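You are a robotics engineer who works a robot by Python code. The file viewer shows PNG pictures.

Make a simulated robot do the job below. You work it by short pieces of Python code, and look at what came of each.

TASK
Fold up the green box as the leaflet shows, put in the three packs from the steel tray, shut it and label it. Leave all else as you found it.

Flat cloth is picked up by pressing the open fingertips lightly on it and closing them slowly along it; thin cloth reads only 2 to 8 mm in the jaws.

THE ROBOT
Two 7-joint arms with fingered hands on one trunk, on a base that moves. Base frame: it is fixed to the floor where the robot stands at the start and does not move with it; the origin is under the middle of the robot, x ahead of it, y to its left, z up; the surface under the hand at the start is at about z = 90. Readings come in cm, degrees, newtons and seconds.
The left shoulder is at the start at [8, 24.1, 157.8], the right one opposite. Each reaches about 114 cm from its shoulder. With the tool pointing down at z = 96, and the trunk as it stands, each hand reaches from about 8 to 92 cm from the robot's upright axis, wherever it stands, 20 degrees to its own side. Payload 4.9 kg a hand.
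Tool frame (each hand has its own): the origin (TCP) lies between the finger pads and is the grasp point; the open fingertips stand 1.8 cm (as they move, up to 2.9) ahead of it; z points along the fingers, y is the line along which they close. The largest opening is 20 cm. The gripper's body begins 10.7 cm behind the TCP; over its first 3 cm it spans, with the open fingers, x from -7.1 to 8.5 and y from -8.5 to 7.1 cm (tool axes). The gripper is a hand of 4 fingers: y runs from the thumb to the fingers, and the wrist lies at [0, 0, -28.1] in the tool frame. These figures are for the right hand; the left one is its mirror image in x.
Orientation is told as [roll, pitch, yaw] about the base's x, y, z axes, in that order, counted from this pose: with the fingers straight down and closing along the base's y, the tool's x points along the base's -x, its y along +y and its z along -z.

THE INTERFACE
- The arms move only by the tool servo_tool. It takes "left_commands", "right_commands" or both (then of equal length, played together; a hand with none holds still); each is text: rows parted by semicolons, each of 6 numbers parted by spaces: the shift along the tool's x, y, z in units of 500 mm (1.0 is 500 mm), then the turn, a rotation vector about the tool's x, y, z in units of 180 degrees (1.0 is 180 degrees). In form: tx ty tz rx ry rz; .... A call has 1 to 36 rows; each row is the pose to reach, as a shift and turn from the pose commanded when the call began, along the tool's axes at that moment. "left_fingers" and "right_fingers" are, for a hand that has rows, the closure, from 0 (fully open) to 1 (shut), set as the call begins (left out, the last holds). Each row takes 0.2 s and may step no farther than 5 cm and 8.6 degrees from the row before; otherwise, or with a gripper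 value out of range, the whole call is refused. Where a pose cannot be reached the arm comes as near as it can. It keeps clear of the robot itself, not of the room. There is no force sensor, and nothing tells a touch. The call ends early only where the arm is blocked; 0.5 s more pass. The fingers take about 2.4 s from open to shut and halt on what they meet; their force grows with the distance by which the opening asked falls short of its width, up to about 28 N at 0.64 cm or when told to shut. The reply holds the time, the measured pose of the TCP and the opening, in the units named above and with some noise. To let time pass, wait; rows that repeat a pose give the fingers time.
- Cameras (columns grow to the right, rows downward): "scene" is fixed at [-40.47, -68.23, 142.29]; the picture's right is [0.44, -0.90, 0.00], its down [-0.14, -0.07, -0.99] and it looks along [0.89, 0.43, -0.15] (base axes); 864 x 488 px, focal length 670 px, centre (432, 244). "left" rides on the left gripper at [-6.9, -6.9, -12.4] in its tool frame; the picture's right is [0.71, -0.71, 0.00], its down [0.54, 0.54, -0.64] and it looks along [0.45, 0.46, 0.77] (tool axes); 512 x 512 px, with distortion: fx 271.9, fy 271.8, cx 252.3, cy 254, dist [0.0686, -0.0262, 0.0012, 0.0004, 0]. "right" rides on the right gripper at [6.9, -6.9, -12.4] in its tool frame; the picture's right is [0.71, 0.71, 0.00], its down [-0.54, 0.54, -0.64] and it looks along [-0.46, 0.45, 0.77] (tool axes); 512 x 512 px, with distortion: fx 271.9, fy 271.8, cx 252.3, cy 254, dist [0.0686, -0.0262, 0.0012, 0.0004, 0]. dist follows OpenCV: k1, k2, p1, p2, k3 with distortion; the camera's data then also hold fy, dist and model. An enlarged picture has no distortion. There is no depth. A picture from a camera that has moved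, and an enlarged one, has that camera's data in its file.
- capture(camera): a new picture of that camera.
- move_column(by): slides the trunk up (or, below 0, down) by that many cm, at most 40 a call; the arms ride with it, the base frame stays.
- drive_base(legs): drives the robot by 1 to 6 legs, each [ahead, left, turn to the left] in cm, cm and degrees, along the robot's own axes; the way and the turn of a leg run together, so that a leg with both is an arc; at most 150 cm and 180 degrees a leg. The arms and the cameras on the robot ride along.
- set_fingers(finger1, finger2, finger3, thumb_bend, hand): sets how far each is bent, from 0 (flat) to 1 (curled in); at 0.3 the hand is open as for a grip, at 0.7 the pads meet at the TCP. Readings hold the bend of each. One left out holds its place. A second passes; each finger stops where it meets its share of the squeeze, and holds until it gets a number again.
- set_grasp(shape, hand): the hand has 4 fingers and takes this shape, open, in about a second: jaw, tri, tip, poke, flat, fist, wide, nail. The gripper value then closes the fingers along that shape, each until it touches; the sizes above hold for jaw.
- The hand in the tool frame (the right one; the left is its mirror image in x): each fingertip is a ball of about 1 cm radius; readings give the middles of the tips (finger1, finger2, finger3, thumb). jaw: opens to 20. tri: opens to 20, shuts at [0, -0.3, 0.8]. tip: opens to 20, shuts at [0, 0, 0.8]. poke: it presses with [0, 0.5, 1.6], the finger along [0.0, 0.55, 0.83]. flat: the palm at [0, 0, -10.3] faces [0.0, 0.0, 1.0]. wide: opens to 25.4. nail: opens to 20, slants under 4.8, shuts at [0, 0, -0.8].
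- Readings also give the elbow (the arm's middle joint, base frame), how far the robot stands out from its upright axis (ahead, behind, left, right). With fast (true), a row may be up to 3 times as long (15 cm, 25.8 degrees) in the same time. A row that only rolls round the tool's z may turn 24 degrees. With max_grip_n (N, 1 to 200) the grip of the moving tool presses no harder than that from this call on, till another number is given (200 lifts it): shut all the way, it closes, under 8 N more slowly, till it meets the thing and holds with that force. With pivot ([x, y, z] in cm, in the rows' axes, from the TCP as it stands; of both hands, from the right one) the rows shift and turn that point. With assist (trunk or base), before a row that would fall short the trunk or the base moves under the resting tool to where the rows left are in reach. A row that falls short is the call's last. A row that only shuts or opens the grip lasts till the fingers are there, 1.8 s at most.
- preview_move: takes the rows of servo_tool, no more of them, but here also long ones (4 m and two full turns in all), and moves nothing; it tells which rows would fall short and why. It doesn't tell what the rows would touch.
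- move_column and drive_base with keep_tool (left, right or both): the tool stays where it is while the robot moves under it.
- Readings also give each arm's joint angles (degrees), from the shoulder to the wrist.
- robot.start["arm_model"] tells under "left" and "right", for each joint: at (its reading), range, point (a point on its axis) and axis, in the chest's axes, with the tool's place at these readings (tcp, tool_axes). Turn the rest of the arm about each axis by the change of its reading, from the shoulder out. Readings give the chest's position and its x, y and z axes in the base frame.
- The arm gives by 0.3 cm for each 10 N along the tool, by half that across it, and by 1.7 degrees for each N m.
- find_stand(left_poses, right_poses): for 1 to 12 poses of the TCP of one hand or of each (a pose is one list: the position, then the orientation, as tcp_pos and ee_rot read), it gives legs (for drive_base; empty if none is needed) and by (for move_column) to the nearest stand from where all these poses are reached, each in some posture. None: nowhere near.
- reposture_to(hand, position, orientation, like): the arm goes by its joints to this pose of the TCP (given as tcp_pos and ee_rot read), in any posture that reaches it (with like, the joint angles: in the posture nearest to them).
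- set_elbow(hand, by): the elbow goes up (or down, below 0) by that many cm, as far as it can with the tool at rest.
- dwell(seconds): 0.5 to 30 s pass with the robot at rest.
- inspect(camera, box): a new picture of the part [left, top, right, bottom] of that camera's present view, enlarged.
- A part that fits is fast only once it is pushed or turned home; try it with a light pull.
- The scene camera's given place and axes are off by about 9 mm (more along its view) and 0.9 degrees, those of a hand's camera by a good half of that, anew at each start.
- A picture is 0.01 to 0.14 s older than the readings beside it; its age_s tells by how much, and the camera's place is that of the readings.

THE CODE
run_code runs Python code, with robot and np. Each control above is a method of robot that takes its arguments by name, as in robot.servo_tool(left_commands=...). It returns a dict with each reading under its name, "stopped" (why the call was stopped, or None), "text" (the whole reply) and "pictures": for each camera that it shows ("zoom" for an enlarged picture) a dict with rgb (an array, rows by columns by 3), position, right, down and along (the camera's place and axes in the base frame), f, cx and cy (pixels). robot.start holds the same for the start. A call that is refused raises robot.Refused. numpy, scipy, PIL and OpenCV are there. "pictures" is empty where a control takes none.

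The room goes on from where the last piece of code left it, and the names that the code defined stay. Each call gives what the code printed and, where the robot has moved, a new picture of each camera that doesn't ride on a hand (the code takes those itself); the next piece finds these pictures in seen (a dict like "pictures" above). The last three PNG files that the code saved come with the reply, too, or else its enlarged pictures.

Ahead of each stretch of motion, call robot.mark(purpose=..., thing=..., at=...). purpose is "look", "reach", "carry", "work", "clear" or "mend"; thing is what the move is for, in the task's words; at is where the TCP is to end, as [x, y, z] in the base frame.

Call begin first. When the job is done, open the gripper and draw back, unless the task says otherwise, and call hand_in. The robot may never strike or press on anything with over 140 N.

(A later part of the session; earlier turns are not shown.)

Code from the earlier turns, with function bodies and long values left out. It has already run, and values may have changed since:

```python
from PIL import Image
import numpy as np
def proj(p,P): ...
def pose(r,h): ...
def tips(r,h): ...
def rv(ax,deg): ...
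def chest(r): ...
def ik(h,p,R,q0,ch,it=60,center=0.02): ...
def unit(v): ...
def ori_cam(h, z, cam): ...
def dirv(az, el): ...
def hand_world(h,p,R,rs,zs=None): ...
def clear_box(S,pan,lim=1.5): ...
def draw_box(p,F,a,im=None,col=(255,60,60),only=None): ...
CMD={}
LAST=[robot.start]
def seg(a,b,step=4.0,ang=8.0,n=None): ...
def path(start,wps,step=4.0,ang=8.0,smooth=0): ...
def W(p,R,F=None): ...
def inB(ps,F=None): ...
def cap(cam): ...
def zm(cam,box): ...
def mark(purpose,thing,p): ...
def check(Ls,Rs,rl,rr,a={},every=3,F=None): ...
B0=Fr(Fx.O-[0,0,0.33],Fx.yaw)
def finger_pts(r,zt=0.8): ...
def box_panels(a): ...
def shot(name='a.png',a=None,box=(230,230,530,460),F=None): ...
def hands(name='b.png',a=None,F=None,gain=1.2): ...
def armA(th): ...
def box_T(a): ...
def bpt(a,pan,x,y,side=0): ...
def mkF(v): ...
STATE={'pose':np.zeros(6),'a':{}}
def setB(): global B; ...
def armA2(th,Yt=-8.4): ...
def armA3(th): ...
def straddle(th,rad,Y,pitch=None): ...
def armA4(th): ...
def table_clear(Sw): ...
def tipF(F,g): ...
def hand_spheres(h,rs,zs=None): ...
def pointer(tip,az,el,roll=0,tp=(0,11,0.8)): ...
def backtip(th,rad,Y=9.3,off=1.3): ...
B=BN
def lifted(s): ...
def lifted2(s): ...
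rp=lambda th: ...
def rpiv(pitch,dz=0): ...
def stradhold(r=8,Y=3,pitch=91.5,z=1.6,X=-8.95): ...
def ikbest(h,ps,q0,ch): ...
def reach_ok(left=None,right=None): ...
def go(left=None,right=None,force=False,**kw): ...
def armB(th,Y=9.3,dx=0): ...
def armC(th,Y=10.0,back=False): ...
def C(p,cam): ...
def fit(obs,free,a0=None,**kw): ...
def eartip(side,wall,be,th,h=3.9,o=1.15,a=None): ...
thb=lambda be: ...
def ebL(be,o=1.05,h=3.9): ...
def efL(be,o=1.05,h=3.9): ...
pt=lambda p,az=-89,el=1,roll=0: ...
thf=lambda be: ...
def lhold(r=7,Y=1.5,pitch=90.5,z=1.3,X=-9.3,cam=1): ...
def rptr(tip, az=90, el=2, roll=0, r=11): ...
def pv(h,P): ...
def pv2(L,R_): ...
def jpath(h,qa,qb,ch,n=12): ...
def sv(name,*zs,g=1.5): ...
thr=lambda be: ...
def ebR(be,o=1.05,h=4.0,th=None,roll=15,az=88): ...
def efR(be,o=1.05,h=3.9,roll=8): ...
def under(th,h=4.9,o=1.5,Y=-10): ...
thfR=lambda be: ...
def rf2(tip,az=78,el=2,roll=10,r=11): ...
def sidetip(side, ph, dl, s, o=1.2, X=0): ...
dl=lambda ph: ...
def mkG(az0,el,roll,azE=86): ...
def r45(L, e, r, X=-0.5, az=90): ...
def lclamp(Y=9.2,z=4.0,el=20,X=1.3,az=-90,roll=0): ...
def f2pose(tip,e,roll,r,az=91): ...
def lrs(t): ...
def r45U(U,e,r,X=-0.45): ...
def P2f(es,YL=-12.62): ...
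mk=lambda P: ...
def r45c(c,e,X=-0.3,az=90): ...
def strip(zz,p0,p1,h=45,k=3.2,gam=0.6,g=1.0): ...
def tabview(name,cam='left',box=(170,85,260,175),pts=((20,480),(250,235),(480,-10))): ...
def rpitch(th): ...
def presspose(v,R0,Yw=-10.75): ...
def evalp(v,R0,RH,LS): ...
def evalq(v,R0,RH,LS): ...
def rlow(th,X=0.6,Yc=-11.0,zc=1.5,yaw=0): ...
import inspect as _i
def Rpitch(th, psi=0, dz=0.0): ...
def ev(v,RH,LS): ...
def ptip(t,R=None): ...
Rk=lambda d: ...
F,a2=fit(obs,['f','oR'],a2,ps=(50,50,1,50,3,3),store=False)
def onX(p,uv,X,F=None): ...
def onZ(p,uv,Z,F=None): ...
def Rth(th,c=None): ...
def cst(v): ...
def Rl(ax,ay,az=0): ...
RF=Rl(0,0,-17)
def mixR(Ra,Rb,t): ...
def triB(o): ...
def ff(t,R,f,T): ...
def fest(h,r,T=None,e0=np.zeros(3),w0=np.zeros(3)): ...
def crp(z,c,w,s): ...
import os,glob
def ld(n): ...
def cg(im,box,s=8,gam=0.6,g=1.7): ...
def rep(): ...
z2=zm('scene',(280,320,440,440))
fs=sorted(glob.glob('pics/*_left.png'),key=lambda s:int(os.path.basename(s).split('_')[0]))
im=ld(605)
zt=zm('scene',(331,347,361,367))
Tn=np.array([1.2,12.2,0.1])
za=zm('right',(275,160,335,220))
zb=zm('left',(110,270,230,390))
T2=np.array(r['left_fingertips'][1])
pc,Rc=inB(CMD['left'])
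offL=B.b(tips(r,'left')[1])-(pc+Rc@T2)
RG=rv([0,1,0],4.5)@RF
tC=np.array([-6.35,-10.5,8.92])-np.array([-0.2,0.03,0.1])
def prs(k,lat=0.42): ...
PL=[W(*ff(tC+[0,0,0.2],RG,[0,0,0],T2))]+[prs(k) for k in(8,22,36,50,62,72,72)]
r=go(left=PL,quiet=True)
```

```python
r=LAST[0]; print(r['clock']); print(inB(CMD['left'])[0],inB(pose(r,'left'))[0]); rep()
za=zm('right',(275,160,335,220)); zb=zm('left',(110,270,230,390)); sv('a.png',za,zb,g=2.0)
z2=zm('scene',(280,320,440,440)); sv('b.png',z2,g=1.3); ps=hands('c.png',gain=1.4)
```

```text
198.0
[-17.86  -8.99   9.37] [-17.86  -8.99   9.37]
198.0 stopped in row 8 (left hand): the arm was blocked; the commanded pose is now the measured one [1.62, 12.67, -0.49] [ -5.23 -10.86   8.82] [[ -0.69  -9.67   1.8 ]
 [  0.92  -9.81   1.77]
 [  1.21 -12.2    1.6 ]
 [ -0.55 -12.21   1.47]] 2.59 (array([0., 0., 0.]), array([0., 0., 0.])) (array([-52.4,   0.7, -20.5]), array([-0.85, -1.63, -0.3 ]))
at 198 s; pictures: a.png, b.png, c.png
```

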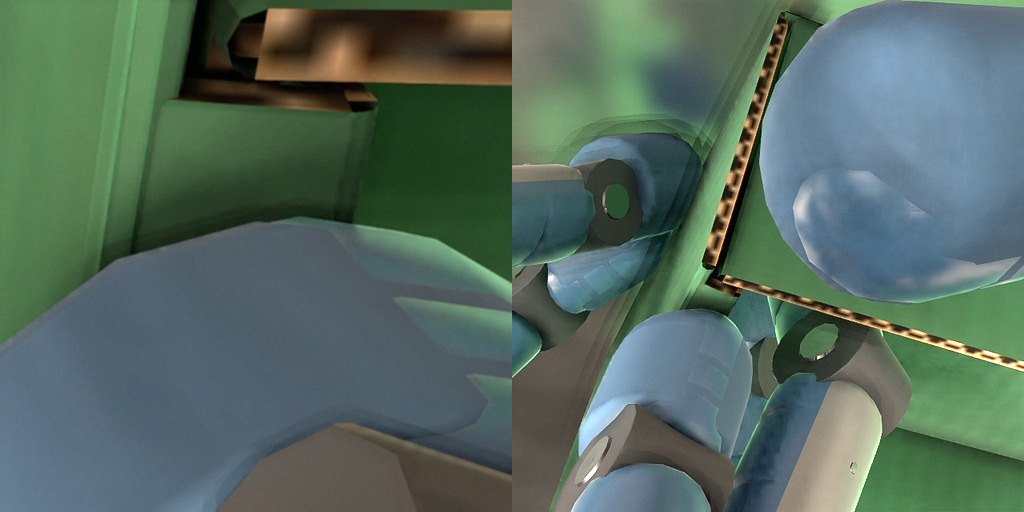

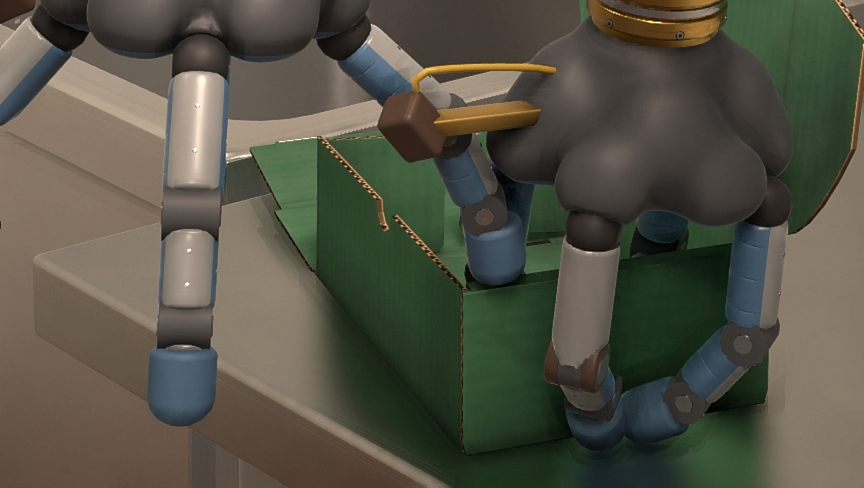

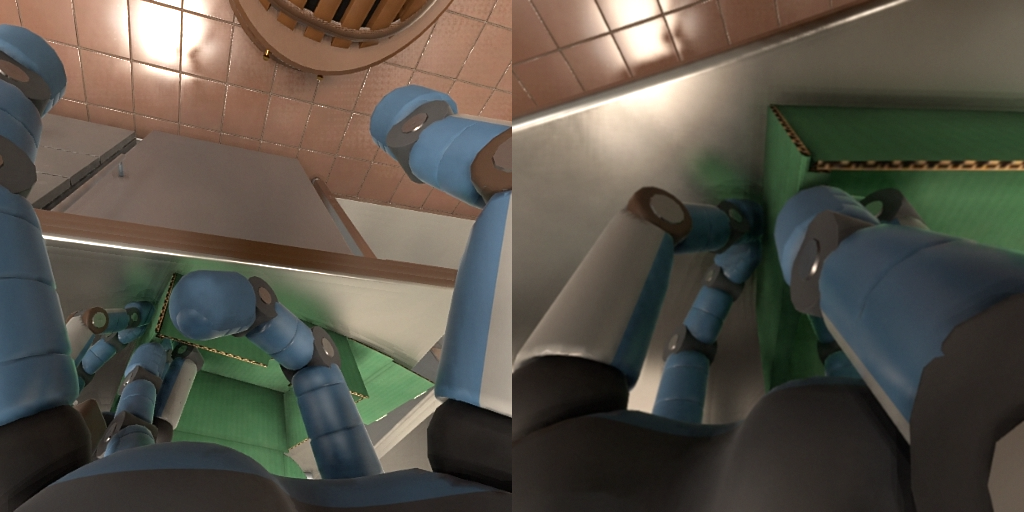

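```python
def l45c(c,e,X=-0.3,az=-90):
    z=dirv(az,e); return np.array([X,c[0],c[1]])-z*0.8,ori_cam('left',z,dirv(az-90,0))
def l45(L,e,r_,X=-0.5,az=-90):
    p,R=l45c(L,e,X,az); return p+dirv(az,e-90)*r_/2**.5,R
def l45U(U,e,r_,X=-0.5,az=-90):
    p,R=l45c(U,e,X,az); return p-dirv(az,e-90)*r_/2**.5,R
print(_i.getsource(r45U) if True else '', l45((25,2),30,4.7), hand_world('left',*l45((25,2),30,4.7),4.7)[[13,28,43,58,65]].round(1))
Rn=inB(CMD['left'])[1]; Rv=l45c((0,0),48)[1]
wp=[W(np.array([-19.3,-7.5,12.3]),mixR(Rn,Rv,0.05)),W(np.array([-15.5,1.5,16.]),mixR(Rn,Rv,0.4)),W(np.array([-7.5,11,16.5]),mixR(Rn,Rv,0.8)),W(*l45c((17.5,14.5),48,-2.8))]
PL=path(CMD['left'],wp,smooth=1); n=len(PL)
Rt=W(*Rth(11,[-0.2,-10.9,1.85])); PR=[CMD['right']]*3+seg(CMD['right'],Rt,n=5); PR+= [Rt]*(n-len(PR))
a3=dict(a2,sR=88,iR=92,b=85,f=90,oR=90)
check(PL,[W(*Rth(6,[-0.2,-10.9,1.75]))],lambda i:[max(4.7,11.4-0.8*i),max(4.7,12.3-0.8*i),'curl' if i<5 else 2,max(4.7,8.7-0.8*i)],1.5,a=a3,every=1)
print(n,pv2(PL,PR))
```

```text
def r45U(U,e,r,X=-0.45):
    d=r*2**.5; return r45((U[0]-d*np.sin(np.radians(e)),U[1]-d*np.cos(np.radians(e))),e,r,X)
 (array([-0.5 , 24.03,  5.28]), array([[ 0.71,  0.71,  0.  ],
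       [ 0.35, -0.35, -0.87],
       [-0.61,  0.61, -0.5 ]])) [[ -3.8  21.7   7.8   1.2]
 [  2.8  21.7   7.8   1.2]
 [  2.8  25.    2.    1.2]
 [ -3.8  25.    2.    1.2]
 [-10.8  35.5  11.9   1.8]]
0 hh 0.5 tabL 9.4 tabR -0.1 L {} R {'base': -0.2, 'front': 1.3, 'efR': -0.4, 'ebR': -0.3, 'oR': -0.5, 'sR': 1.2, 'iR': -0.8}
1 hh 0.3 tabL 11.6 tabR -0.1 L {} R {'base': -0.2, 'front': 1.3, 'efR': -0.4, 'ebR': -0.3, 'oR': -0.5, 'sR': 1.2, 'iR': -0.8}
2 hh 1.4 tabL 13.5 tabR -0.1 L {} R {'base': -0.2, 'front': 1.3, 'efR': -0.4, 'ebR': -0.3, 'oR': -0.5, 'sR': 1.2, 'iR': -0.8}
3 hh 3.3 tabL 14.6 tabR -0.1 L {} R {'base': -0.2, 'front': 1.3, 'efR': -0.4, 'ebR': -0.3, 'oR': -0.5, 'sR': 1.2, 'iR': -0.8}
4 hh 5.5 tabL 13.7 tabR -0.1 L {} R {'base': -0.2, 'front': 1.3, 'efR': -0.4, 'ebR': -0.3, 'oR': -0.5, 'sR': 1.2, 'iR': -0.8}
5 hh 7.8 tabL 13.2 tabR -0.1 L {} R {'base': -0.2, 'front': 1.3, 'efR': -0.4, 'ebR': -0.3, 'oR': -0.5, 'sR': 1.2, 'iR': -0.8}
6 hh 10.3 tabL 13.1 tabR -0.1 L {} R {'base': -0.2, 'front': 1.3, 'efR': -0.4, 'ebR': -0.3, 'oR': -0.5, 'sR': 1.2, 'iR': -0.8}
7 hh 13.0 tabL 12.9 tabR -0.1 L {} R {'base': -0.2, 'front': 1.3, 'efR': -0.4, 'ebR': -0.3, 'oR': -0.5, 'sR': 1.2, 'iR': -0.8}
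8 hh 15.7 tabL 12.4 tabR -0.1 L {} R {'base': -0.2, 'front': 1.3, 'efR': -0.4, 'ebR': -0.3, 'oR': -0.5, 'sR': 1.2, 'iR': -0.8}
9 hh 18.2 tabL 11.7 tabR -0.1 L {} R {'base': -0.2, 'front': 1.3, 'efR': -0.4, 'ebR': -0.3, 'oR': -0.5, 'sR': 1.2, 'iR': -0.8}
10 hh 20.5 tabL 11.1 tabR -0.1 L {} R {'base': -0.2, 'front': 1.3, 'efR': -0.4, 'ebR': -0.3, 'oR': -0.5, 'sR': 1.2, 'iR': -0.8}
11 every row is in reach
at 198 s; pictures: scene
```

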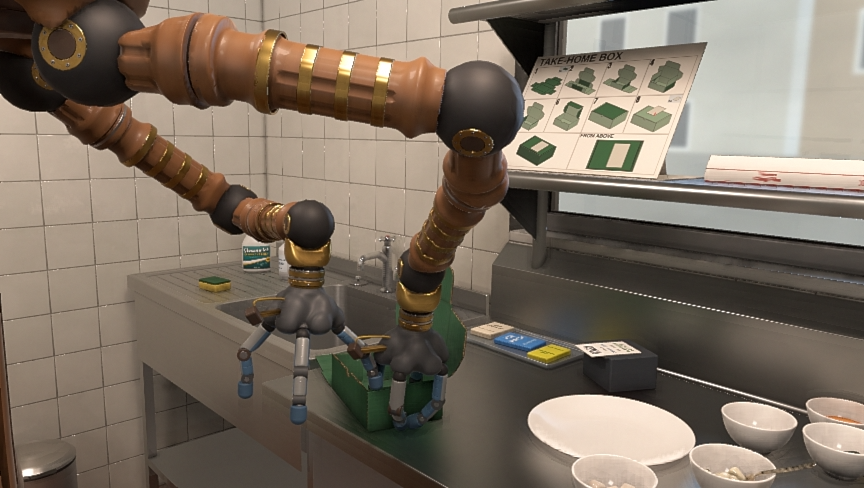

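```python
wp[0]=W(np.array([-20.3,-7.0,11.6]),mixR(Rn,Rv,0.03)); wp[1]=W(np.array([-17.,1.5,15.]),mixR(Rn,Rv,0.35))
PL=path(CMD['left'],wp,smooth=1); n=len(PL)
PR=[CMD['right']]*3+seg(CMD['right'],Rt,n=5); PR+= [Rt]*(n-len(PR))
check(PL[:4],[W(*Rth(6,[-0.2,-10.9,1.75]))],lambda i:[max(4.7,11.4-0.8*i),max(4.7,12.3-0.8*i),'curl',max(4.7,8.7-0.8*i)],1.5,a=None,every=1)
mark('reach','green box: left side flap',PL[-1][0])
r=go(left=PL,right=PR,lf=0.63,max_grip_n=28); print(r['left_fingertips'],B.b(tips(r,'right')))
ps=hands('b.png',gain=1.4); z2=zm('scene',(270,290,470,440)); sv('a.png',z2,g=1.3)
uv=proj(ps[0],B.w(np.array([[-3.75,-10.5,0.5],[3.75,-10.5,0.5]]))); print(uv)
c=uv.mean(0); zt=zm('left',(int(c[0]-45),int(c[1]-45),int(c[0]+45),int(c[1]+45))); Image.fromarray(cg(zt['rgb'].astype(float),(0,0,512,512),2)).save('c.png')
```

```text
0 hh 0.6 tabL 8.7 tabR -0.1 L {} R {}
1 hh 1.6 tabL 10.7 tabR -0.1 L {} R {}
2 hh 2.5 tabL 12.4 tabR -0.1 L {} R {}
3 hh 4.1 tabL 13.9 tabR -0.1 L {} R {}
left B [-3.1  18.21 14.68] err [-0.3   0.18 -0.42] [0.4  1.63 0.04] w 7.55 q [58.8, 56.1, -93.7, 100.3, 93.6, -73.8, -19.5] bend [0.55, 0.55, 0.55, 0.55]
right B [  0.38 -11.15   2.57] err [0.51 0.03 0.51] [0.72 1.91 0.59] w 2.57 q [46.6, 85.4, -129.6, 108.0, 74.6, -43.2, 30.2] bend [0.7, 0.71, 0.71, 0.66]
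t 201.3 stopped None
[[-4.76, 0.05, 0.69], [-0.01, 4.65, 0.79], [4.74, -0.01, 0.79], [-0.03, -4.65, 0.81]] [[ -0.6   -9.8    2.59]
 [  0.84  -9.84   2.49]
 [  0.94 -12.1    2.07]
 [ -0.52 -12.06   2.1 ]]
[[161.23 111.41]
 [171.35 166.11]]
at 201 s; pictures: scene, b.png, a.png, c.png
```

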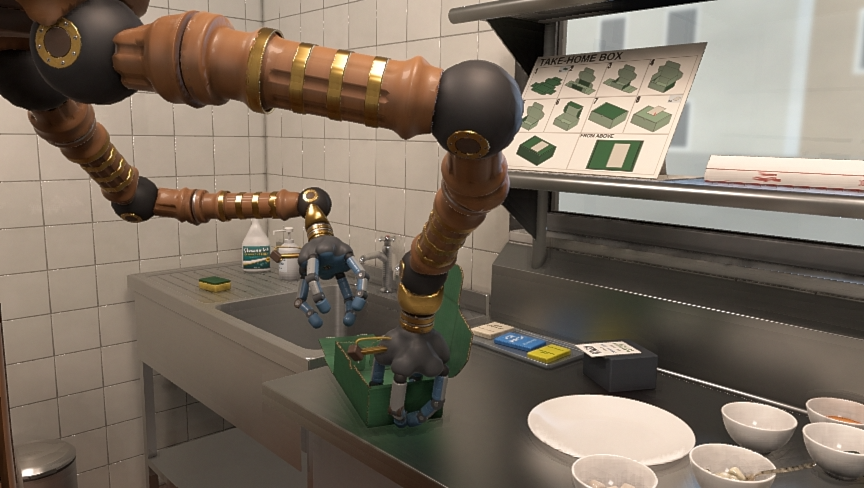

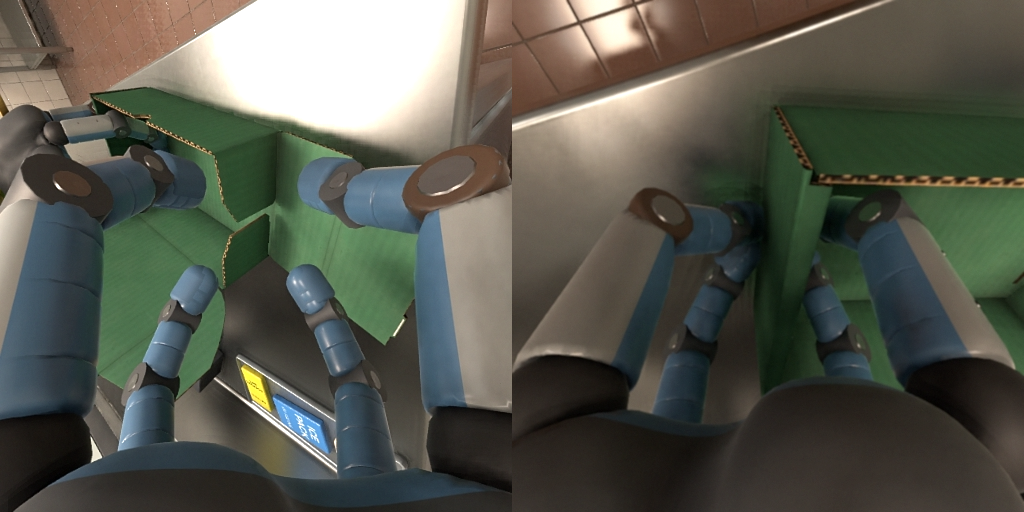

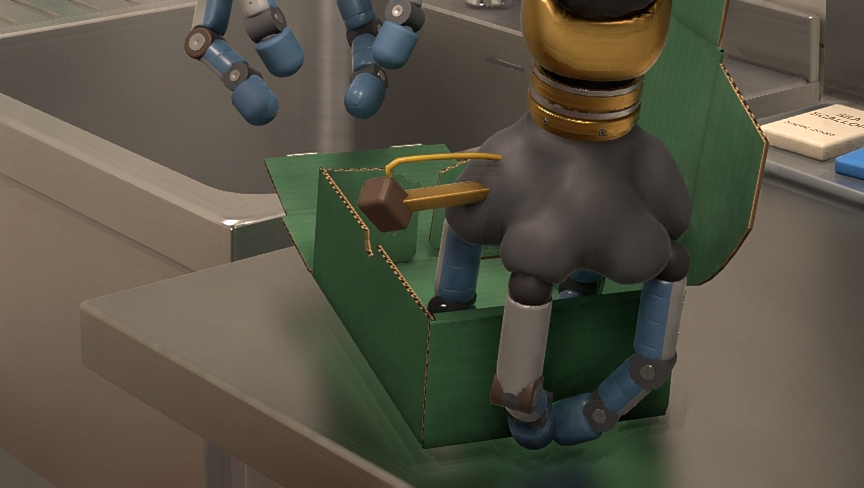

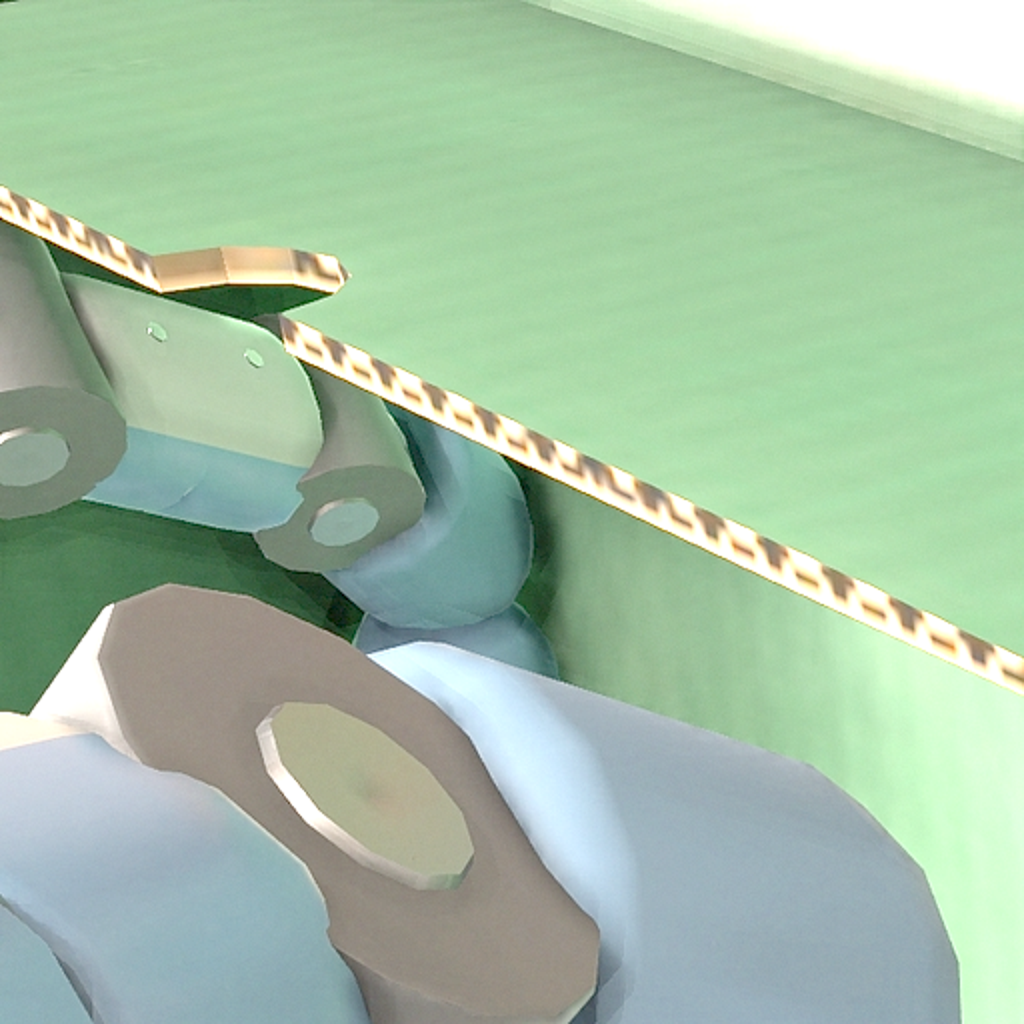

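```python
for h in('left','right'): CMD[h]=pose(r,h)
za=zm('right',(280,155,340,215)); sv('a.png',za,zm('left',(70,70,170,170)),g=1.8)
obs=[(z2,(424,447),'oR',-7.2,-11.3,-1),(z2,(428,322),'oR',-7.2,-18.4,-1),(z2,(321,168),'efL',-14.2,11,0),(z2,(311,272),'oL',-7.2,11.3,0),(z2,(265,159),'iL',-6.5,26.2,0),(z2,(666,413),'oR',7.2,-11.3,-1),(z2,(444,145),'iL',6.5,26.2,0),
(ps[0],(278,131),'oL',-7.2,11.3,0),(ps[0],(216,155),'efL',-14.2,11,0),(ps[0],(388,344),'iL',6.5,26.2,0),(ps[0],(268,256),'oL',7.2,11.3,0),(ps[0],(151,88),'oR',-7.2,-11.3,-1),(ps[0],(91,95),'oR',-7.2,-18.4,-1),
(ps[1],(806-512,168),'oR',-7.2,-18.4,-1),(ps[1],(773-512,107),'oR',-7.2,-11.3,-1),(z2,(767,140),'dR',25.2,-16.4,0)]
p0=STATE['pose'].copy(); p0[5]=5; p0[2]=1.2
Ft,a3=fit(obs,['f','oR','oL','b'],dict(a3,oL=0,sL=0,iL=0),pose0=p0,ps=(50,50,50,50,5,50),store=False)
print([ (k,B.b(Ft.w(bpt(a3,*p))).round(2)) for k,p in dict(fr=('oR',-7.2,-11.3,-1),br=('oR',7.2,-11.3,-1),fl=('oL',-7.2,11.3,-1),endf=('iL',-6.5,26.2,-1),endb=('iL',6.5,26.2,-1)).items()])
Image.fromarray(draw_box(z2,Ft,a3)).save('c.png'); hands('b.png',a3,Ft)
```

```text
pose [ -0.1   -5.29   1.61 -13.09   1.5    5.25] {'f': (np.float64(90.8), np.float64(0.9)), 'oR': (np.float64(90.5), np.float64(1.2)), 'oL': (np.float64(5.9), np.float64(0.8)), 'b': (np.float64(83.9), np.float64(0.6))} res mm [0.9 1.2 0.8 0.5 1.5 1.6 0.5 3.1 2.6 3.6 3.8 2.9 1.4 2.4 0.7 2. ]
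[('fr', array([ -6.54, -11.27,   1.08])), ('br', array([  8.  , -11.6 ,   0.69])), ('fl', array([-5.97, 11.5 ,  2.88])), ('endf', array([-4.85, 26.24,  5.78])), ('endb', array([ 8.27, 25.94,  5.43]))]
at 201 s; pictures: a.png, c.png, b.png
```

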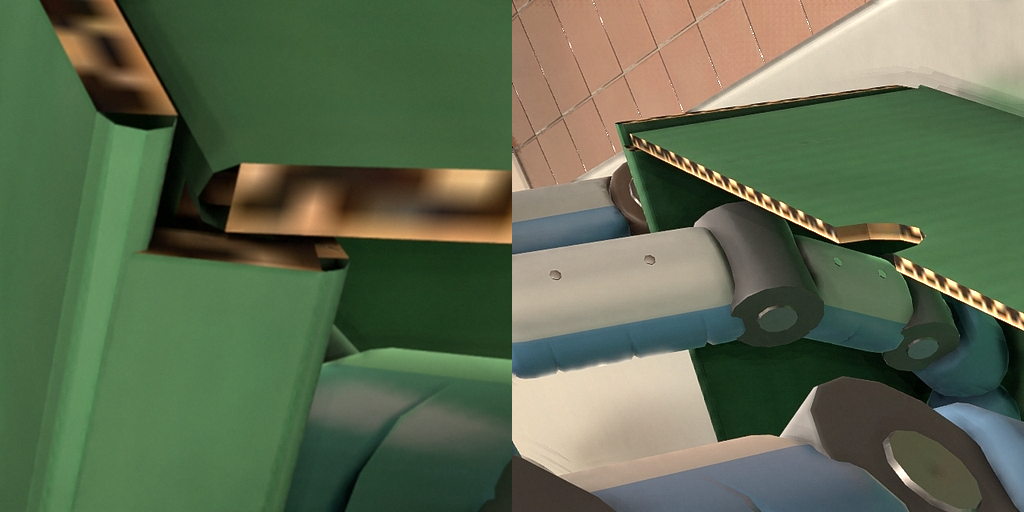

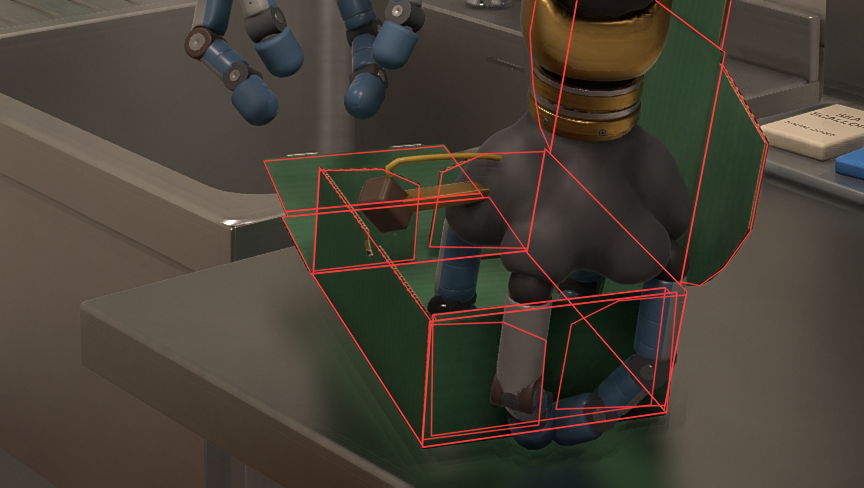

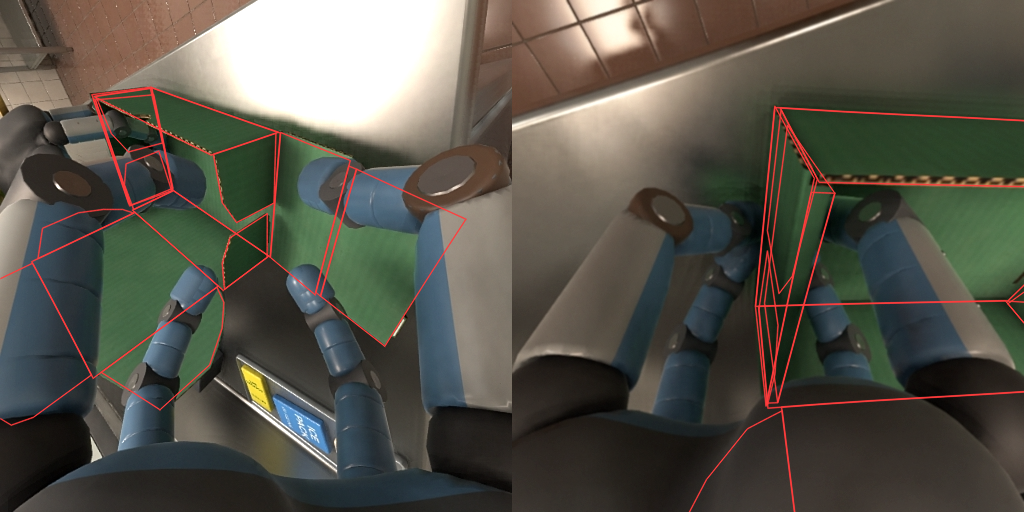

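```python
def flatB(F,a_):
    fr=B0.b(F.w(bpt(a_,'oR',-7.2,-11.3,-1))); br=B0.b(F.w(bpt(a_,'oR',7.2,-11.3,-1))); d=unit((br-fr)*[1,1,0]); c=(fr+br)/2+11.4*np.array([-d[1],d[0],0])
    STATE['pose']=np.array([c[0],c[1],0,np.degrees(np.arctan2(d[1],d[0])),0,0]); setB(); print(STATE['pose'])
flatB(Ft,a3); STATE['a']=a3
print([B.b(Ft.w(bpt(a3,'iL',x,y,-1))).round(2) for x in(-3.6,3.0) for y in(24.4,26.2)])
RR=4.7
wp=[W(*l45((26.5,9.2),36,RR,-1.2)),W(*l45((29.0,6.0),30,RR,-0.4)),W(*l45((28.3,3.8),28,RR,-0.3)),W(*l45((24.6,3.75),28,RR,-0.3))]
PL=path(CMD['left'],wp,step=3.0,smooth=1)
check(PL,[CMD['right']],RR,1.5,a=a3,every=1,F=Ft); print(pv('left',PL))
```

```text
[ -0.12  -5.28   0.   -13.09   0.     0.  ]
[array([-3.52, 24.35,  5.35]), array([-3.51, 26.13,  5.7 ]), array([ 3.14, 24.35,  5.17]), array([ 3.15, 26.13,  5.53])]
0 hh 24.2 tabL 9.8 tabR 0.4 L {} R {'base': -0.2, 'front': 0.8, 'efR': -0.3, 'ebR': -0.4, 'oR': -0.7, 'sR': 1.1, 'iR': -0.6}
1 hh 26.4 tabL 8.9 tabR 0.4 L {} R {'base': -0.2, 'front': 0.8, 'efR': -0.3, 'ebR': -0.4, 'oR': -0.7, 'sR': 1.1, 'iR': -0.6}
2 hh 28.3 tabL 7.9 tabR 0.4 L {} R {'base': -0.2, 'front': 0.8, 'efR': -0.3, 'ebR': -0.4, 'oR': -0.7, 'sR': 1.1, 'iR': -0.6}
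3 hh 29.8 tabL 6.5 tabR 0.4 L {'iL': 1.1} R {'base': -0.2, 'front': 0.8, 'efR': -0.3, 'ebR': -0.4, 'oR': -0.7, 'sR': 1.1, 'iR': -0.6}
4 hh 30.6 tabL 4.8 tabR 0.4 L {'iL': 1.1} R {'base': -0.2, 'front': 0.8, 'efR': -0.3, 'ebR': -0.4, 'oR': -0.7, 'sR': 1.1, 'iR': -0.6}
5 hh 30.1 tabL 3.2 tabR 0.4 L {'iL': 1.0} R {'base': -0.2, 'front': 0.8, 'efR': -0.3, 'ebR': -0.4, 'oR': -0.7, 'sR': 1.1, 'iR': -0.6}
6 hh 28.6 tabL 2.6 tabR 0.4 L {'iL': 0.6} R {'base': -0.2, 'front': 0.8, 'efR': -0.3, 'ebR': -0.4, 'oR': -0.7, 'sR': 1.1, 'iR': -0.6}
7 hh 26.7 tabL 2.6 tabR 0.4 L {'iL': 0.3} R {'base': -0.2, 'front': 0.8, 'efR': -0.3, 'ebR': -0.4, 'oR': -0.7, 'sR': 1.1, 'iR': -0.6}
every row is in reach
at 201 s; pictures: scene
```

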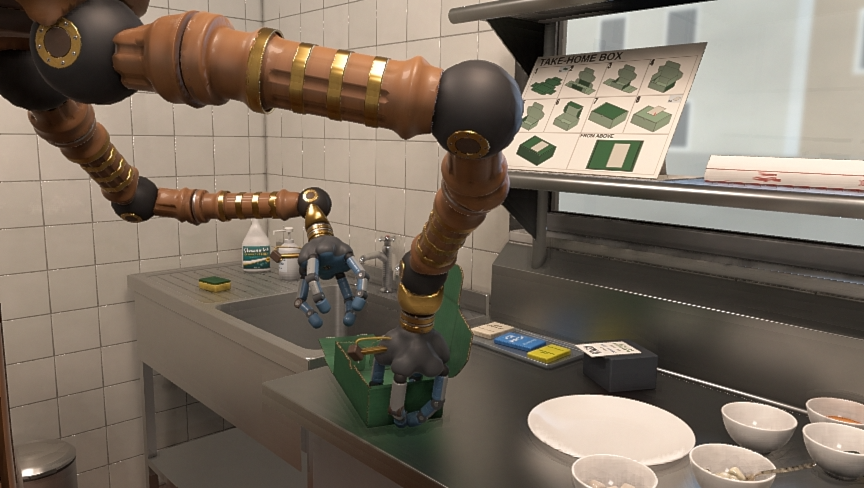

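```python
p,R=inB(CMD['right']); Rd=W(p+[0,0,-0.5],rv([0,1,0],-1.5)@R)
PR=[CMD['right']]*(len(PL)-2)+seg(CMD['right'],Rd,n=2)
mark('reach','green box: left side flap',PL[-1][0])
r=go(left=PL,right=PR); print(B.b(tips(r,'left')),B.b(tips(r,'right')))
ps=hands('b.png',gain=1.4); z2=zm('scene',(250,290,470,440)); sv('a.png',z2,g=1.3)
```

```text
left B [-0.19 23.68  7.22] err [ 0.11 -0.07  0.16] [-0.34 -0.09  0.21] w 7.56 q [52.3, 47.2, -84.3, 67.4, 111.3, -81.3, -53.6] bend [0.55, 0.55, 0.55, 0.55]
right B [ -0.36 -11.15   2.  ] err [-0.01 -0.02 -0.07] [0.13 0.1  0.06] w 2.57 q [46.9, 85.0, -130.0, 108.7, 71.3, -42.9, 32.4] bend [0.7, 0.71, 0.71, 0.66]
t 203.4 stopped None
[[-3.51 21.48  9.9 ]
 [ 3.1  21.46  9.77]
 [ 3.16 24.55  3.88]
 [-3.49 24.47  3.94]] [[ -1.38  -9.82   1.99]
 [  0.07  -9.83   1.93]
 [  0.23 -12.08   1.51]
 [ -1.23 -12.08   1.51]]
at 203 s; pictures: scene, b.png, a.png
```

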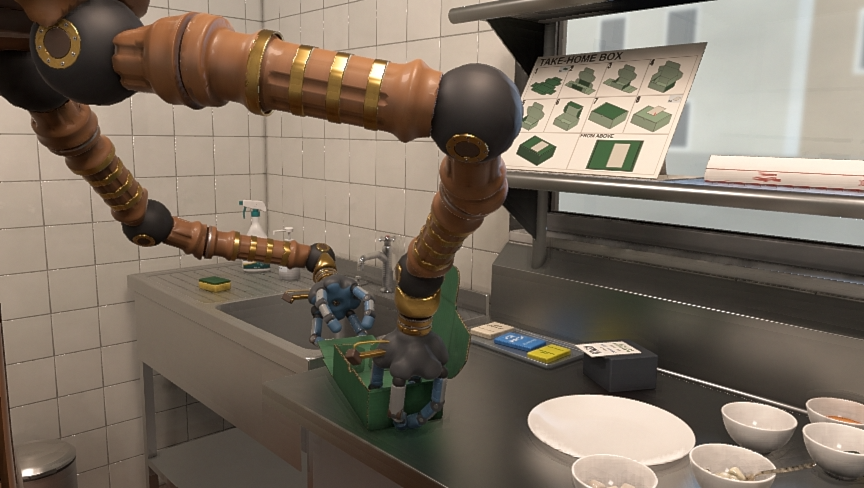

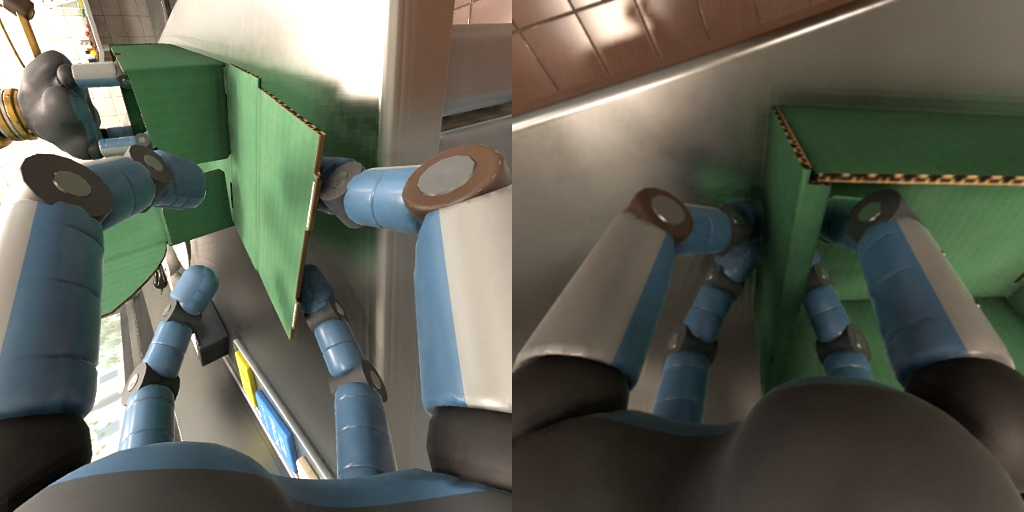

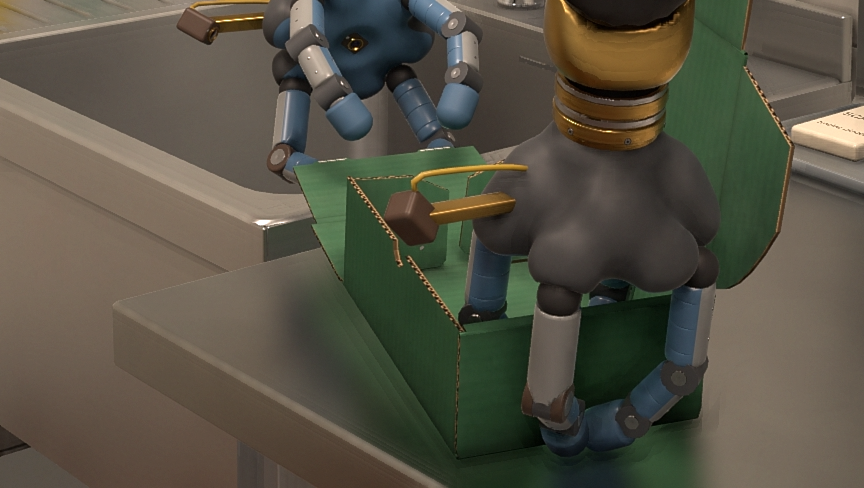

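```python
wp=[W(*r45c((-11.0,1.95),80,-0.15)),W(*r45c((-11.15,3.4),80,0.0)),W(*r45c((-11.35,6.0),79,0.05)),W(*r45c((-11.5,9.0),78,0.05)),W(*r45c((-9.5,10.6),76,0.0)),W(*r45c((-6.2,9.8),74,0.0))]
PR=[wp[0]]+wp
print(inB(CMD['right']),inB(wp[0]))
check([CMD['left']],PR,RR,2.8,a=a3,every=1,F=Ft)
mark('clear','green box: right wall',PR[-1][0])
r=go(right=PR,rf=0.82); print(B.b(tips(r,'right')))
ps=hands('b.png',gain=1.4); z2=zm('scene',(250,290,470,440)); sv('a.png',z2,g=1.3)
```

```text
(array([ -0.36, -11.13,   2.07]), array([[-0.77,  0.64, -0.  ],
       [ 0.63,  0.75,  0.2 ],
       [ 0.13,  0.15, -0.98]])) (array([ -0.15, -11.14,   2.74]), array([[-0.71,  0.71,  0.  ],
       [ 0.7 ,  0.7 ,  0.17],
       [ 0.12,  0.12, -0.98]]))
0 hh 26.2 tabL 2.6 tabR 0.5 L {'iL': 0.3} R {'base': -0.0, 'front': 0.4, 'efR': 0.6, 'ebR': 0.6, 'oR': 0.3, 'iR': 0.3}
1 hh 26.2 tabL 2.6 tabR 0.5 L {'iL': 0.3} R {'base': -0.0, 'front': 0.4, 'efR': 0.6, 'ebR': 0.6, 'oR': 0.3, 'iR': 0.3}
2 hh 26.3 tabL 2.6 tabR 1.9 L {'iL': 0.3} R {'base': 1.4, 'front': 0.7, 'efR': 0.6, 'ebR': 0.6, 'oR': 0.4, 'iR': 0.3}
3 hh 26.7 tabL 2.6 tabR 4.5 L {'iL': 0.3} R {'efR': 0.6, 'ebR': 0.5, 'oR': 0.3, 'sR': 0.9, 'iR': 0.3}
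4 hh 27.3 tabL 2.6 tabR 7.4 L {'iL': 0.3} R {'efR': 1.0, 'ebR': 1.0, 'oR': 0.3, 'sR': 0.3, 'iR': 0.7}
5 hh 26.0 tabL 2.6 tabR 9.0 L {'iL': 0.3} R {'efR': 1.4, 'oR': 0.7, 'sR': 0.6, 'iR': 0.6}
6 hh 22.8 tabL 2.6 tabR 8.1 L {'iL': 0.3} R {}
left B [-0.31 23.56  7.28] err [-0.01 -0.18  0.22] [-0.33 -0.3   0.27] w 7.55 q [52.7, 47.8, -85.2, 68.2, 112.1, -80.7, -53.3] bend [0.55, 0.55, 0.55, 0.55]
right B [-0.11 -6.6  10.62] err [-0.11 -0.18  0.05] [ 0.21  0.3  -0.13] w 3.48 q [47.4, 90.0, -122.4, 114.5, 77.4, -44.6, 38.6] bend [0.66, 0.66, 0.66, 0.63]
t 205.5 stopped None
[[-1.6  -4.7  10.53]
 [ 1.2  -4.77 10.53]
 [ 1.3  -8.12  9.62]
 [-1.69 -7.95  9.63]]
at 206 s; pictures: scene, b.png, a.png
```

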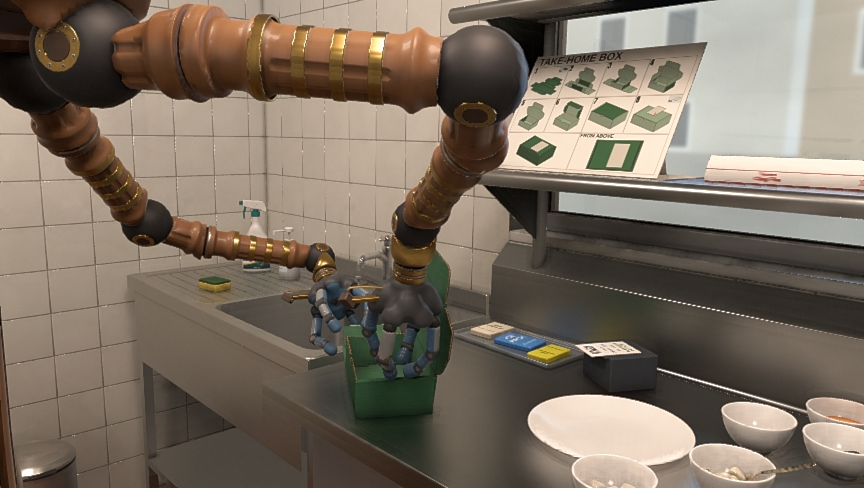

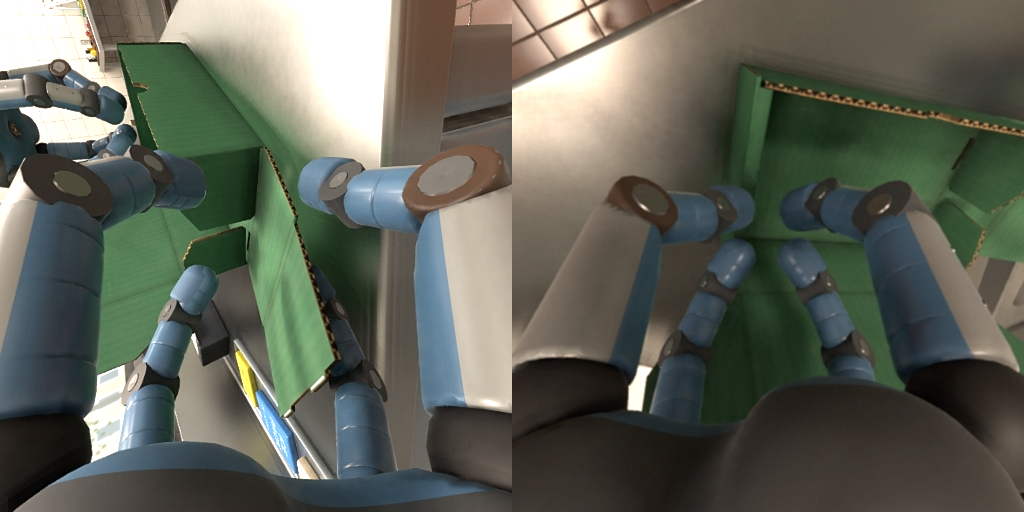

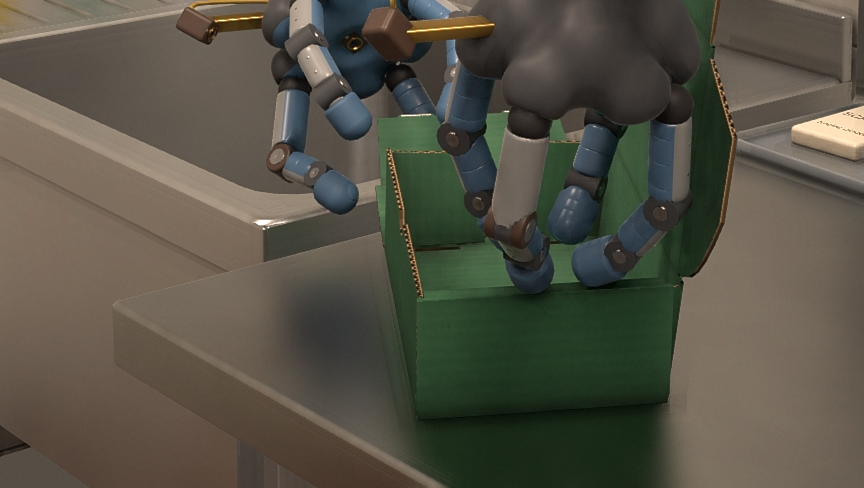

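```python
obs=[(z2,(418,418),'oR',-7.2,-11.3,-1),(z2,(420,299),'oR',-7.2,-18.4,-1),(z2,(389,151),'efL',-14.2,11,0),(z2,(378,119),'iL',-6.5,26.2,0),(z2,(667,402),'oR',7.2,-11.3,-1),(z2,(682,287),'oR',7.2,-18.4,-1),
(ps[0],(262,148),'oL',-7.2,11.3,0),(ps[0],(282,413),'iL',6.5,26.2,0),(ps[0],(338,360),'iL',-6.5,26.2,0),(ps[0],(185,44),'oR',-7.2,-11.3,-1),(ps[0],(118,44),'oR',-7.2,-18.4,-1),
(ps[1],(740-512,65),'oR',-7.2,-18.4,-1),(z2,(736,135),'dR',25.2,-16.4,0)]
p0=STATE['pose'].copy(); p0[5]=6; p0[2]=1.5; p0[3]=-28; p0[0]+=3; p0[1]+=3
Ft,a3=fit(obs,['f','oL','b'],a3,pose0=p0,ps=(50,50,50,50,5,50),store=False)
print([ (k,B.b(Ft.w(bpt(a3,*p))).round(2)) for k,p in dict(fr=('oR',-7.2,-11.3,-1),br=('oR',7.2,-11.3,-1),fl=('oL',-7.2,11.3,-1),bl=('oL',7.2,11.3,-1),endf=('iL',-6.5,26.2,-1),endb=('iL',6.5,26.2,-1)).items()])
Image.fromarray(draw_box(z2,Ft,a3)).save('c.png'); hands('b.png',a3,Ft)
A=hand_world('left',*pose(r,'left'),4.7); print(clear_box(np.c_[Ft.b(A[:,:3]),A[:,3]],box_panels(a3)), Ft.b(tips(r,'left')))
```

```text
pose [  2.48  -2.06   1.08 -24.8    0.23   5.22] {'f': (np.float64(90.5), np.float64(1.0)), 'oL': (np.float64(11.7), np.float64(0.8)), 'b': (np.float64(84.5), np.float64(0.5))} res mm [0.8 1.6 0.1 2.9 2.6 3.3 0.8 1.4 1.2 2.7 1.4 9.6 3.9]
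[('fr', array([-7.64, -5.96,  0.4 ])), ('br', array([ 6.61, -8.91,  0.34])), ('fl', array([-3.  , 16.35,  2.21])), ('bl', array([11.24, 13.4 ,  2.15])), ('endf', array([ 0.63, 30.3 ,  6.59])), ('endb', array([13.48, 27.64,  6.54]))]
{'oL': 1.0, 'sL': 0.5, 'iL': -0.2} [[-8.94 16.89  7.33]
 [-2.47 18.22  7.13]
 [-2.99 20.71  0.98]
 [-9.49 19.28  1.12]]
at 206 s; pictures: c.png, b.png
```

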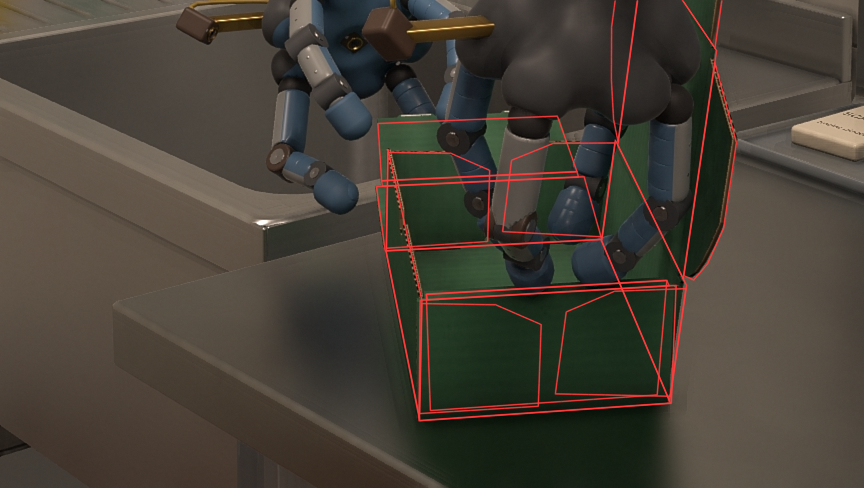

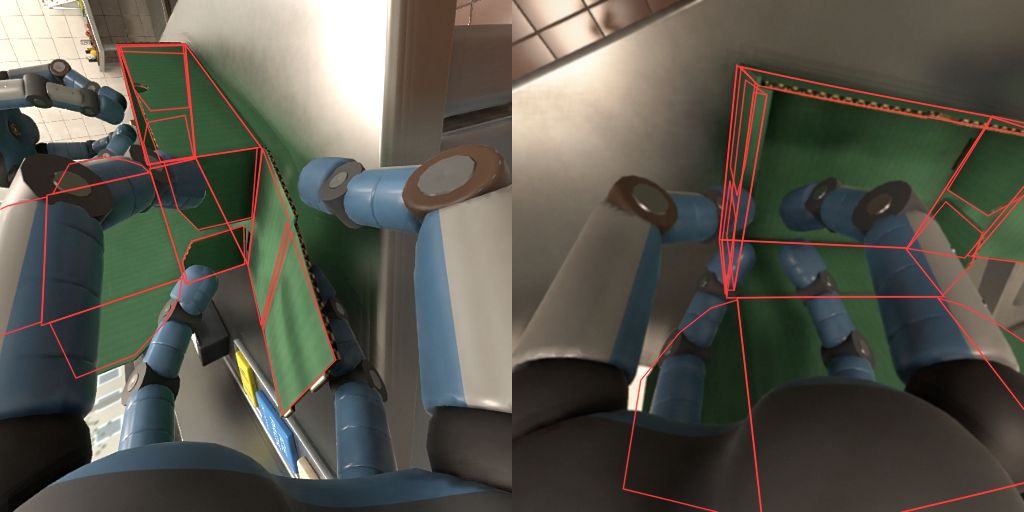

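```python
flatB(Ft,a3); STATE['a']=a3
zs=zm('scene',(200,220,470,372)); sv('a.png',zs,g=1.3)
sc=cap('scene')
for nm,uv in dict(tapbase=(387,292),basin_nf=(315,358),basin_ff=(222,303),basin_fb=(335,286),sinkcorner=(317,360),spout=(361,278)).items(): print(nm,onZ(sc,uv,0,B0).round(1),onZ(sc,uv,8,B0).round(1))
ch=chest(r); q0=np.array(r['left_joint angles'])
mkL=lambda P,X=-0.3:[l45U(sidetip(1,ph,d_,s,o=0.98)[1:],e,RR,X) for ph,d_,s,e in P]
test=[l45(sidetip(1,ph,0,13.3,o=1.1)[1:],e,RR,-0.3) for ph,e in((25,28),(45,20),(65,10),(88,0))]+mkL([(88,0,12.75,0),(90,10,12.75,25),(90,35,12.75,50),(90,60,12.75,73)])+[l45c((9.85,4.65),79),l45c((11.05,2.0),90),l45c((11.0,2.0),84,1.3)]
for t in test:
    o=ik('left',*W(*t),q0,ch); print(B0.b(W(*t)[0]-28*W(*t)[1][:,2]).round(0),[np.round(x,1) for x in o] if isinstance(o,tuple) else o); q0=o[0] if isinstance(o,tuple) else o
```

```text
[  2.48  -2.05   0.   -24.8    0.     0.  ]
tapbase [51.  72.2  0. ] [32.7 44.2  8. ]
basin_nf [ 0.9 26.1  0. ] [-9.6  5.2  8. ]
basin_ff [ 1.  87.6  0. ] [-9.6 57.3  8. ]
basin_fb [40.9 89.3  0. ] [24.2 58.7  8. ]
sinkcorner [ 0.7 24.6  0. ] [-9.9  3.9  8. ]
spout [55.  95.5  0. ] [36.1 64.   8. ]
[22. 41. 21.] [array([ 22.3,  59.5, -76.6,  22.2, 120.4, -98.4, -76.9]), np.float64(0.0), np.float64(0.0), array([[ 35.4,  47.6, 161.8],
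       [ 35.4,  47.6, 150.7],
       [ 46.9,  46.8, 143.9],
       [ 74. ,  40.8, 128.9],
       [ 85.9,  38.8, 122.1],
       [108.8,  26.7, 111.1],
       [103.9,  22.9, 107.8]])]
[22. 41. 22.] [array([ 24.7,  61. , -85.2,  26.5, 135. , -99.8, -74.8]), np.float64(0.0), np.float64(0.0), array([[ 35.4,  47.6, 161.8],
       [ 35.4,  47.6, 150.7],
       [ 47.1,  47.3, 144.2],
       [ 74.5,  42.3, 129.3],
       [ 86.5,  39.8, 122.9],
       [108.5,  26.6, 111.6],
       [103.4,  22.5, 109.2]])]
[21. 40. 20.] [array([  24.1,   58.9,  -82.4,   27.1,  140.7, -103.4,  -72.9]), np.float64(0.0), np.float64(0.0), array([[ 35.4,  47.6, 161.8],
       [ 35.4,  47.6, 150.7],
       [ 46.8,  47.2, 143.8],
       [ 73.7,  41.9, 128.1],
       [ 85.5,  39.1, 121.3],
       [107.2,  25.5, 109.9],
       [101.8,  21.2, 108.6]])]
[20. 36. 17.] [array([  22.8,   53.9,  -74.7,   29.6,  141.6, -105.2,  -69.9]), np.float64(0.0), np.float64(0.0), array([[ 35.4,  47.6, 161.8],
       [ 35.4,  47.6, 150.7],
       [ 46.2,  46.9, 142.8],
       [ 71.8,  41.3, 125.3],
       [ 83. ,  37.8, 118. ],
       [104. ,  23. , 106.6],
       [ 98.5,  18.7, 106.6]])]
[20. 36. 10.] [array([  10.1,   54.3,  -78.4,    5.6,  147.6, -111.3,  -83.1]), np.float64(1.9), np.float64(2.1), array([[ 35.4,  47.6, 161.8],
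       [ 35.4,  47.6, 150.7],
       [ 45.8,  44.6, 142.9],
       [ 69.5,  33.4, 125.3],
       [ 80.6,  33. , 116.9],
       [101.9,  24. , 101.1],
       [ 96.5,  19.4, 100.9]])]
[18. 33. 22.] [array([ -11.4,   61.4,  -84.8,    2. ,  142.5, -115. ,  -94.5]), np.float64(17.9), np.float64(33.0), array([[ 35.4,  47.6, 161.8],
       [ 35.4,  47.6, 150.7],
       [ 44.7,  40.4, 144.3],
       [ 64. ,  20.2, 129.7],
       [ 75.3,  15.9, 123. ],
       [ 94.2,   0. , 109.6],
       [ 87.5,  -1.5, 108.2]])]
[14. 23. 31.] [array([-107. ,   84.1,  -45.2,    2. ,  152. , -115. , -160.8]), np.float64(124.5), np.float64(174.0), array([[ 35.4,  47.6, 161.8],
       [ 35.4,  47.6, 150.7],
       [ 26.2,  38. , 149.4],
       [  2.4,  17.2, 149.1],
       [ -4.6,   5.9, 145.1],
       [-24.4, -13.9, 142.9],
       [-26.7,  -7.6, 145. ]])]
[10. 14. 33.] [array([  33.4,   72.3, -105.3,   85.2,  -94. ,   64.4, -172. ]), np.float64(3.2), np.float64(26.2), array([[ 35.4,  47.6, 161.8],
       [ 35.4,  47.6, 150.7],
       [ 48.1,  49.2, 146.7],
       [ 77.8,  48.8, 136.1],
       [ 83.3,  37. , 131.3],
       [ 86.5,  10.2, 123.6],
       [ 85.3,   8.8, 116.8]])]
[ 9. 12. 33.] [array([  29.9,   75.8, -109.4,   85.9,  -96. ,   63.1, -172. ]), np.float64(2.5), np.float64(20.5), array([[ 35.4,  47.6, 161.8],
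       [ 35.4,  47.6, 150.7],
       [ 48.4,  48.4, 147.5],
       [ 78.6,  46.3, 138.5],
       [ 83.1,  34.4, 133.1],
       [ 84.4,   8. , 123.6],
       [ 83.6,   7.1, 116.7]])]
[ 7.  8. 31.] [array([  16.7,   87.1, -127.9,   84.9,  -90. ,   52. , -172. ]), np.float64(0.1), np.float64(9.1), array([[ 35.4,  47.6, 161.8],
       [ 35.4,  47.6, 150.7],
       [ 48.6,  45.4, 150.1],
       [ 78.7,  36.9, 145.9],
       [ 81.8,  26.1, 137.8],
       [ 79.7,   4.1, 120.6],
       [ 79.8,   4.1, 113.6]])]
[10. 10. 31.] [array([  19.5,   86.2, -125.8,   81. ,  -84.3,   49.8, -172. ]), np.float64(2.1), np.float64(18.7), array([[ 35.4,  47.6, 161.8],
       [ 35.4,  47.6, 150.7],
       [ 48.7,  46. , 149.9],
       [ 79.1,  38.9, 145.4],
       [ 83.5,  28.3, 137.7],
       [ 84.1,   5.5, 121.3],
       [ 83.8,   5. , 114.3]])]
at 206 s; pictures: a.png
```

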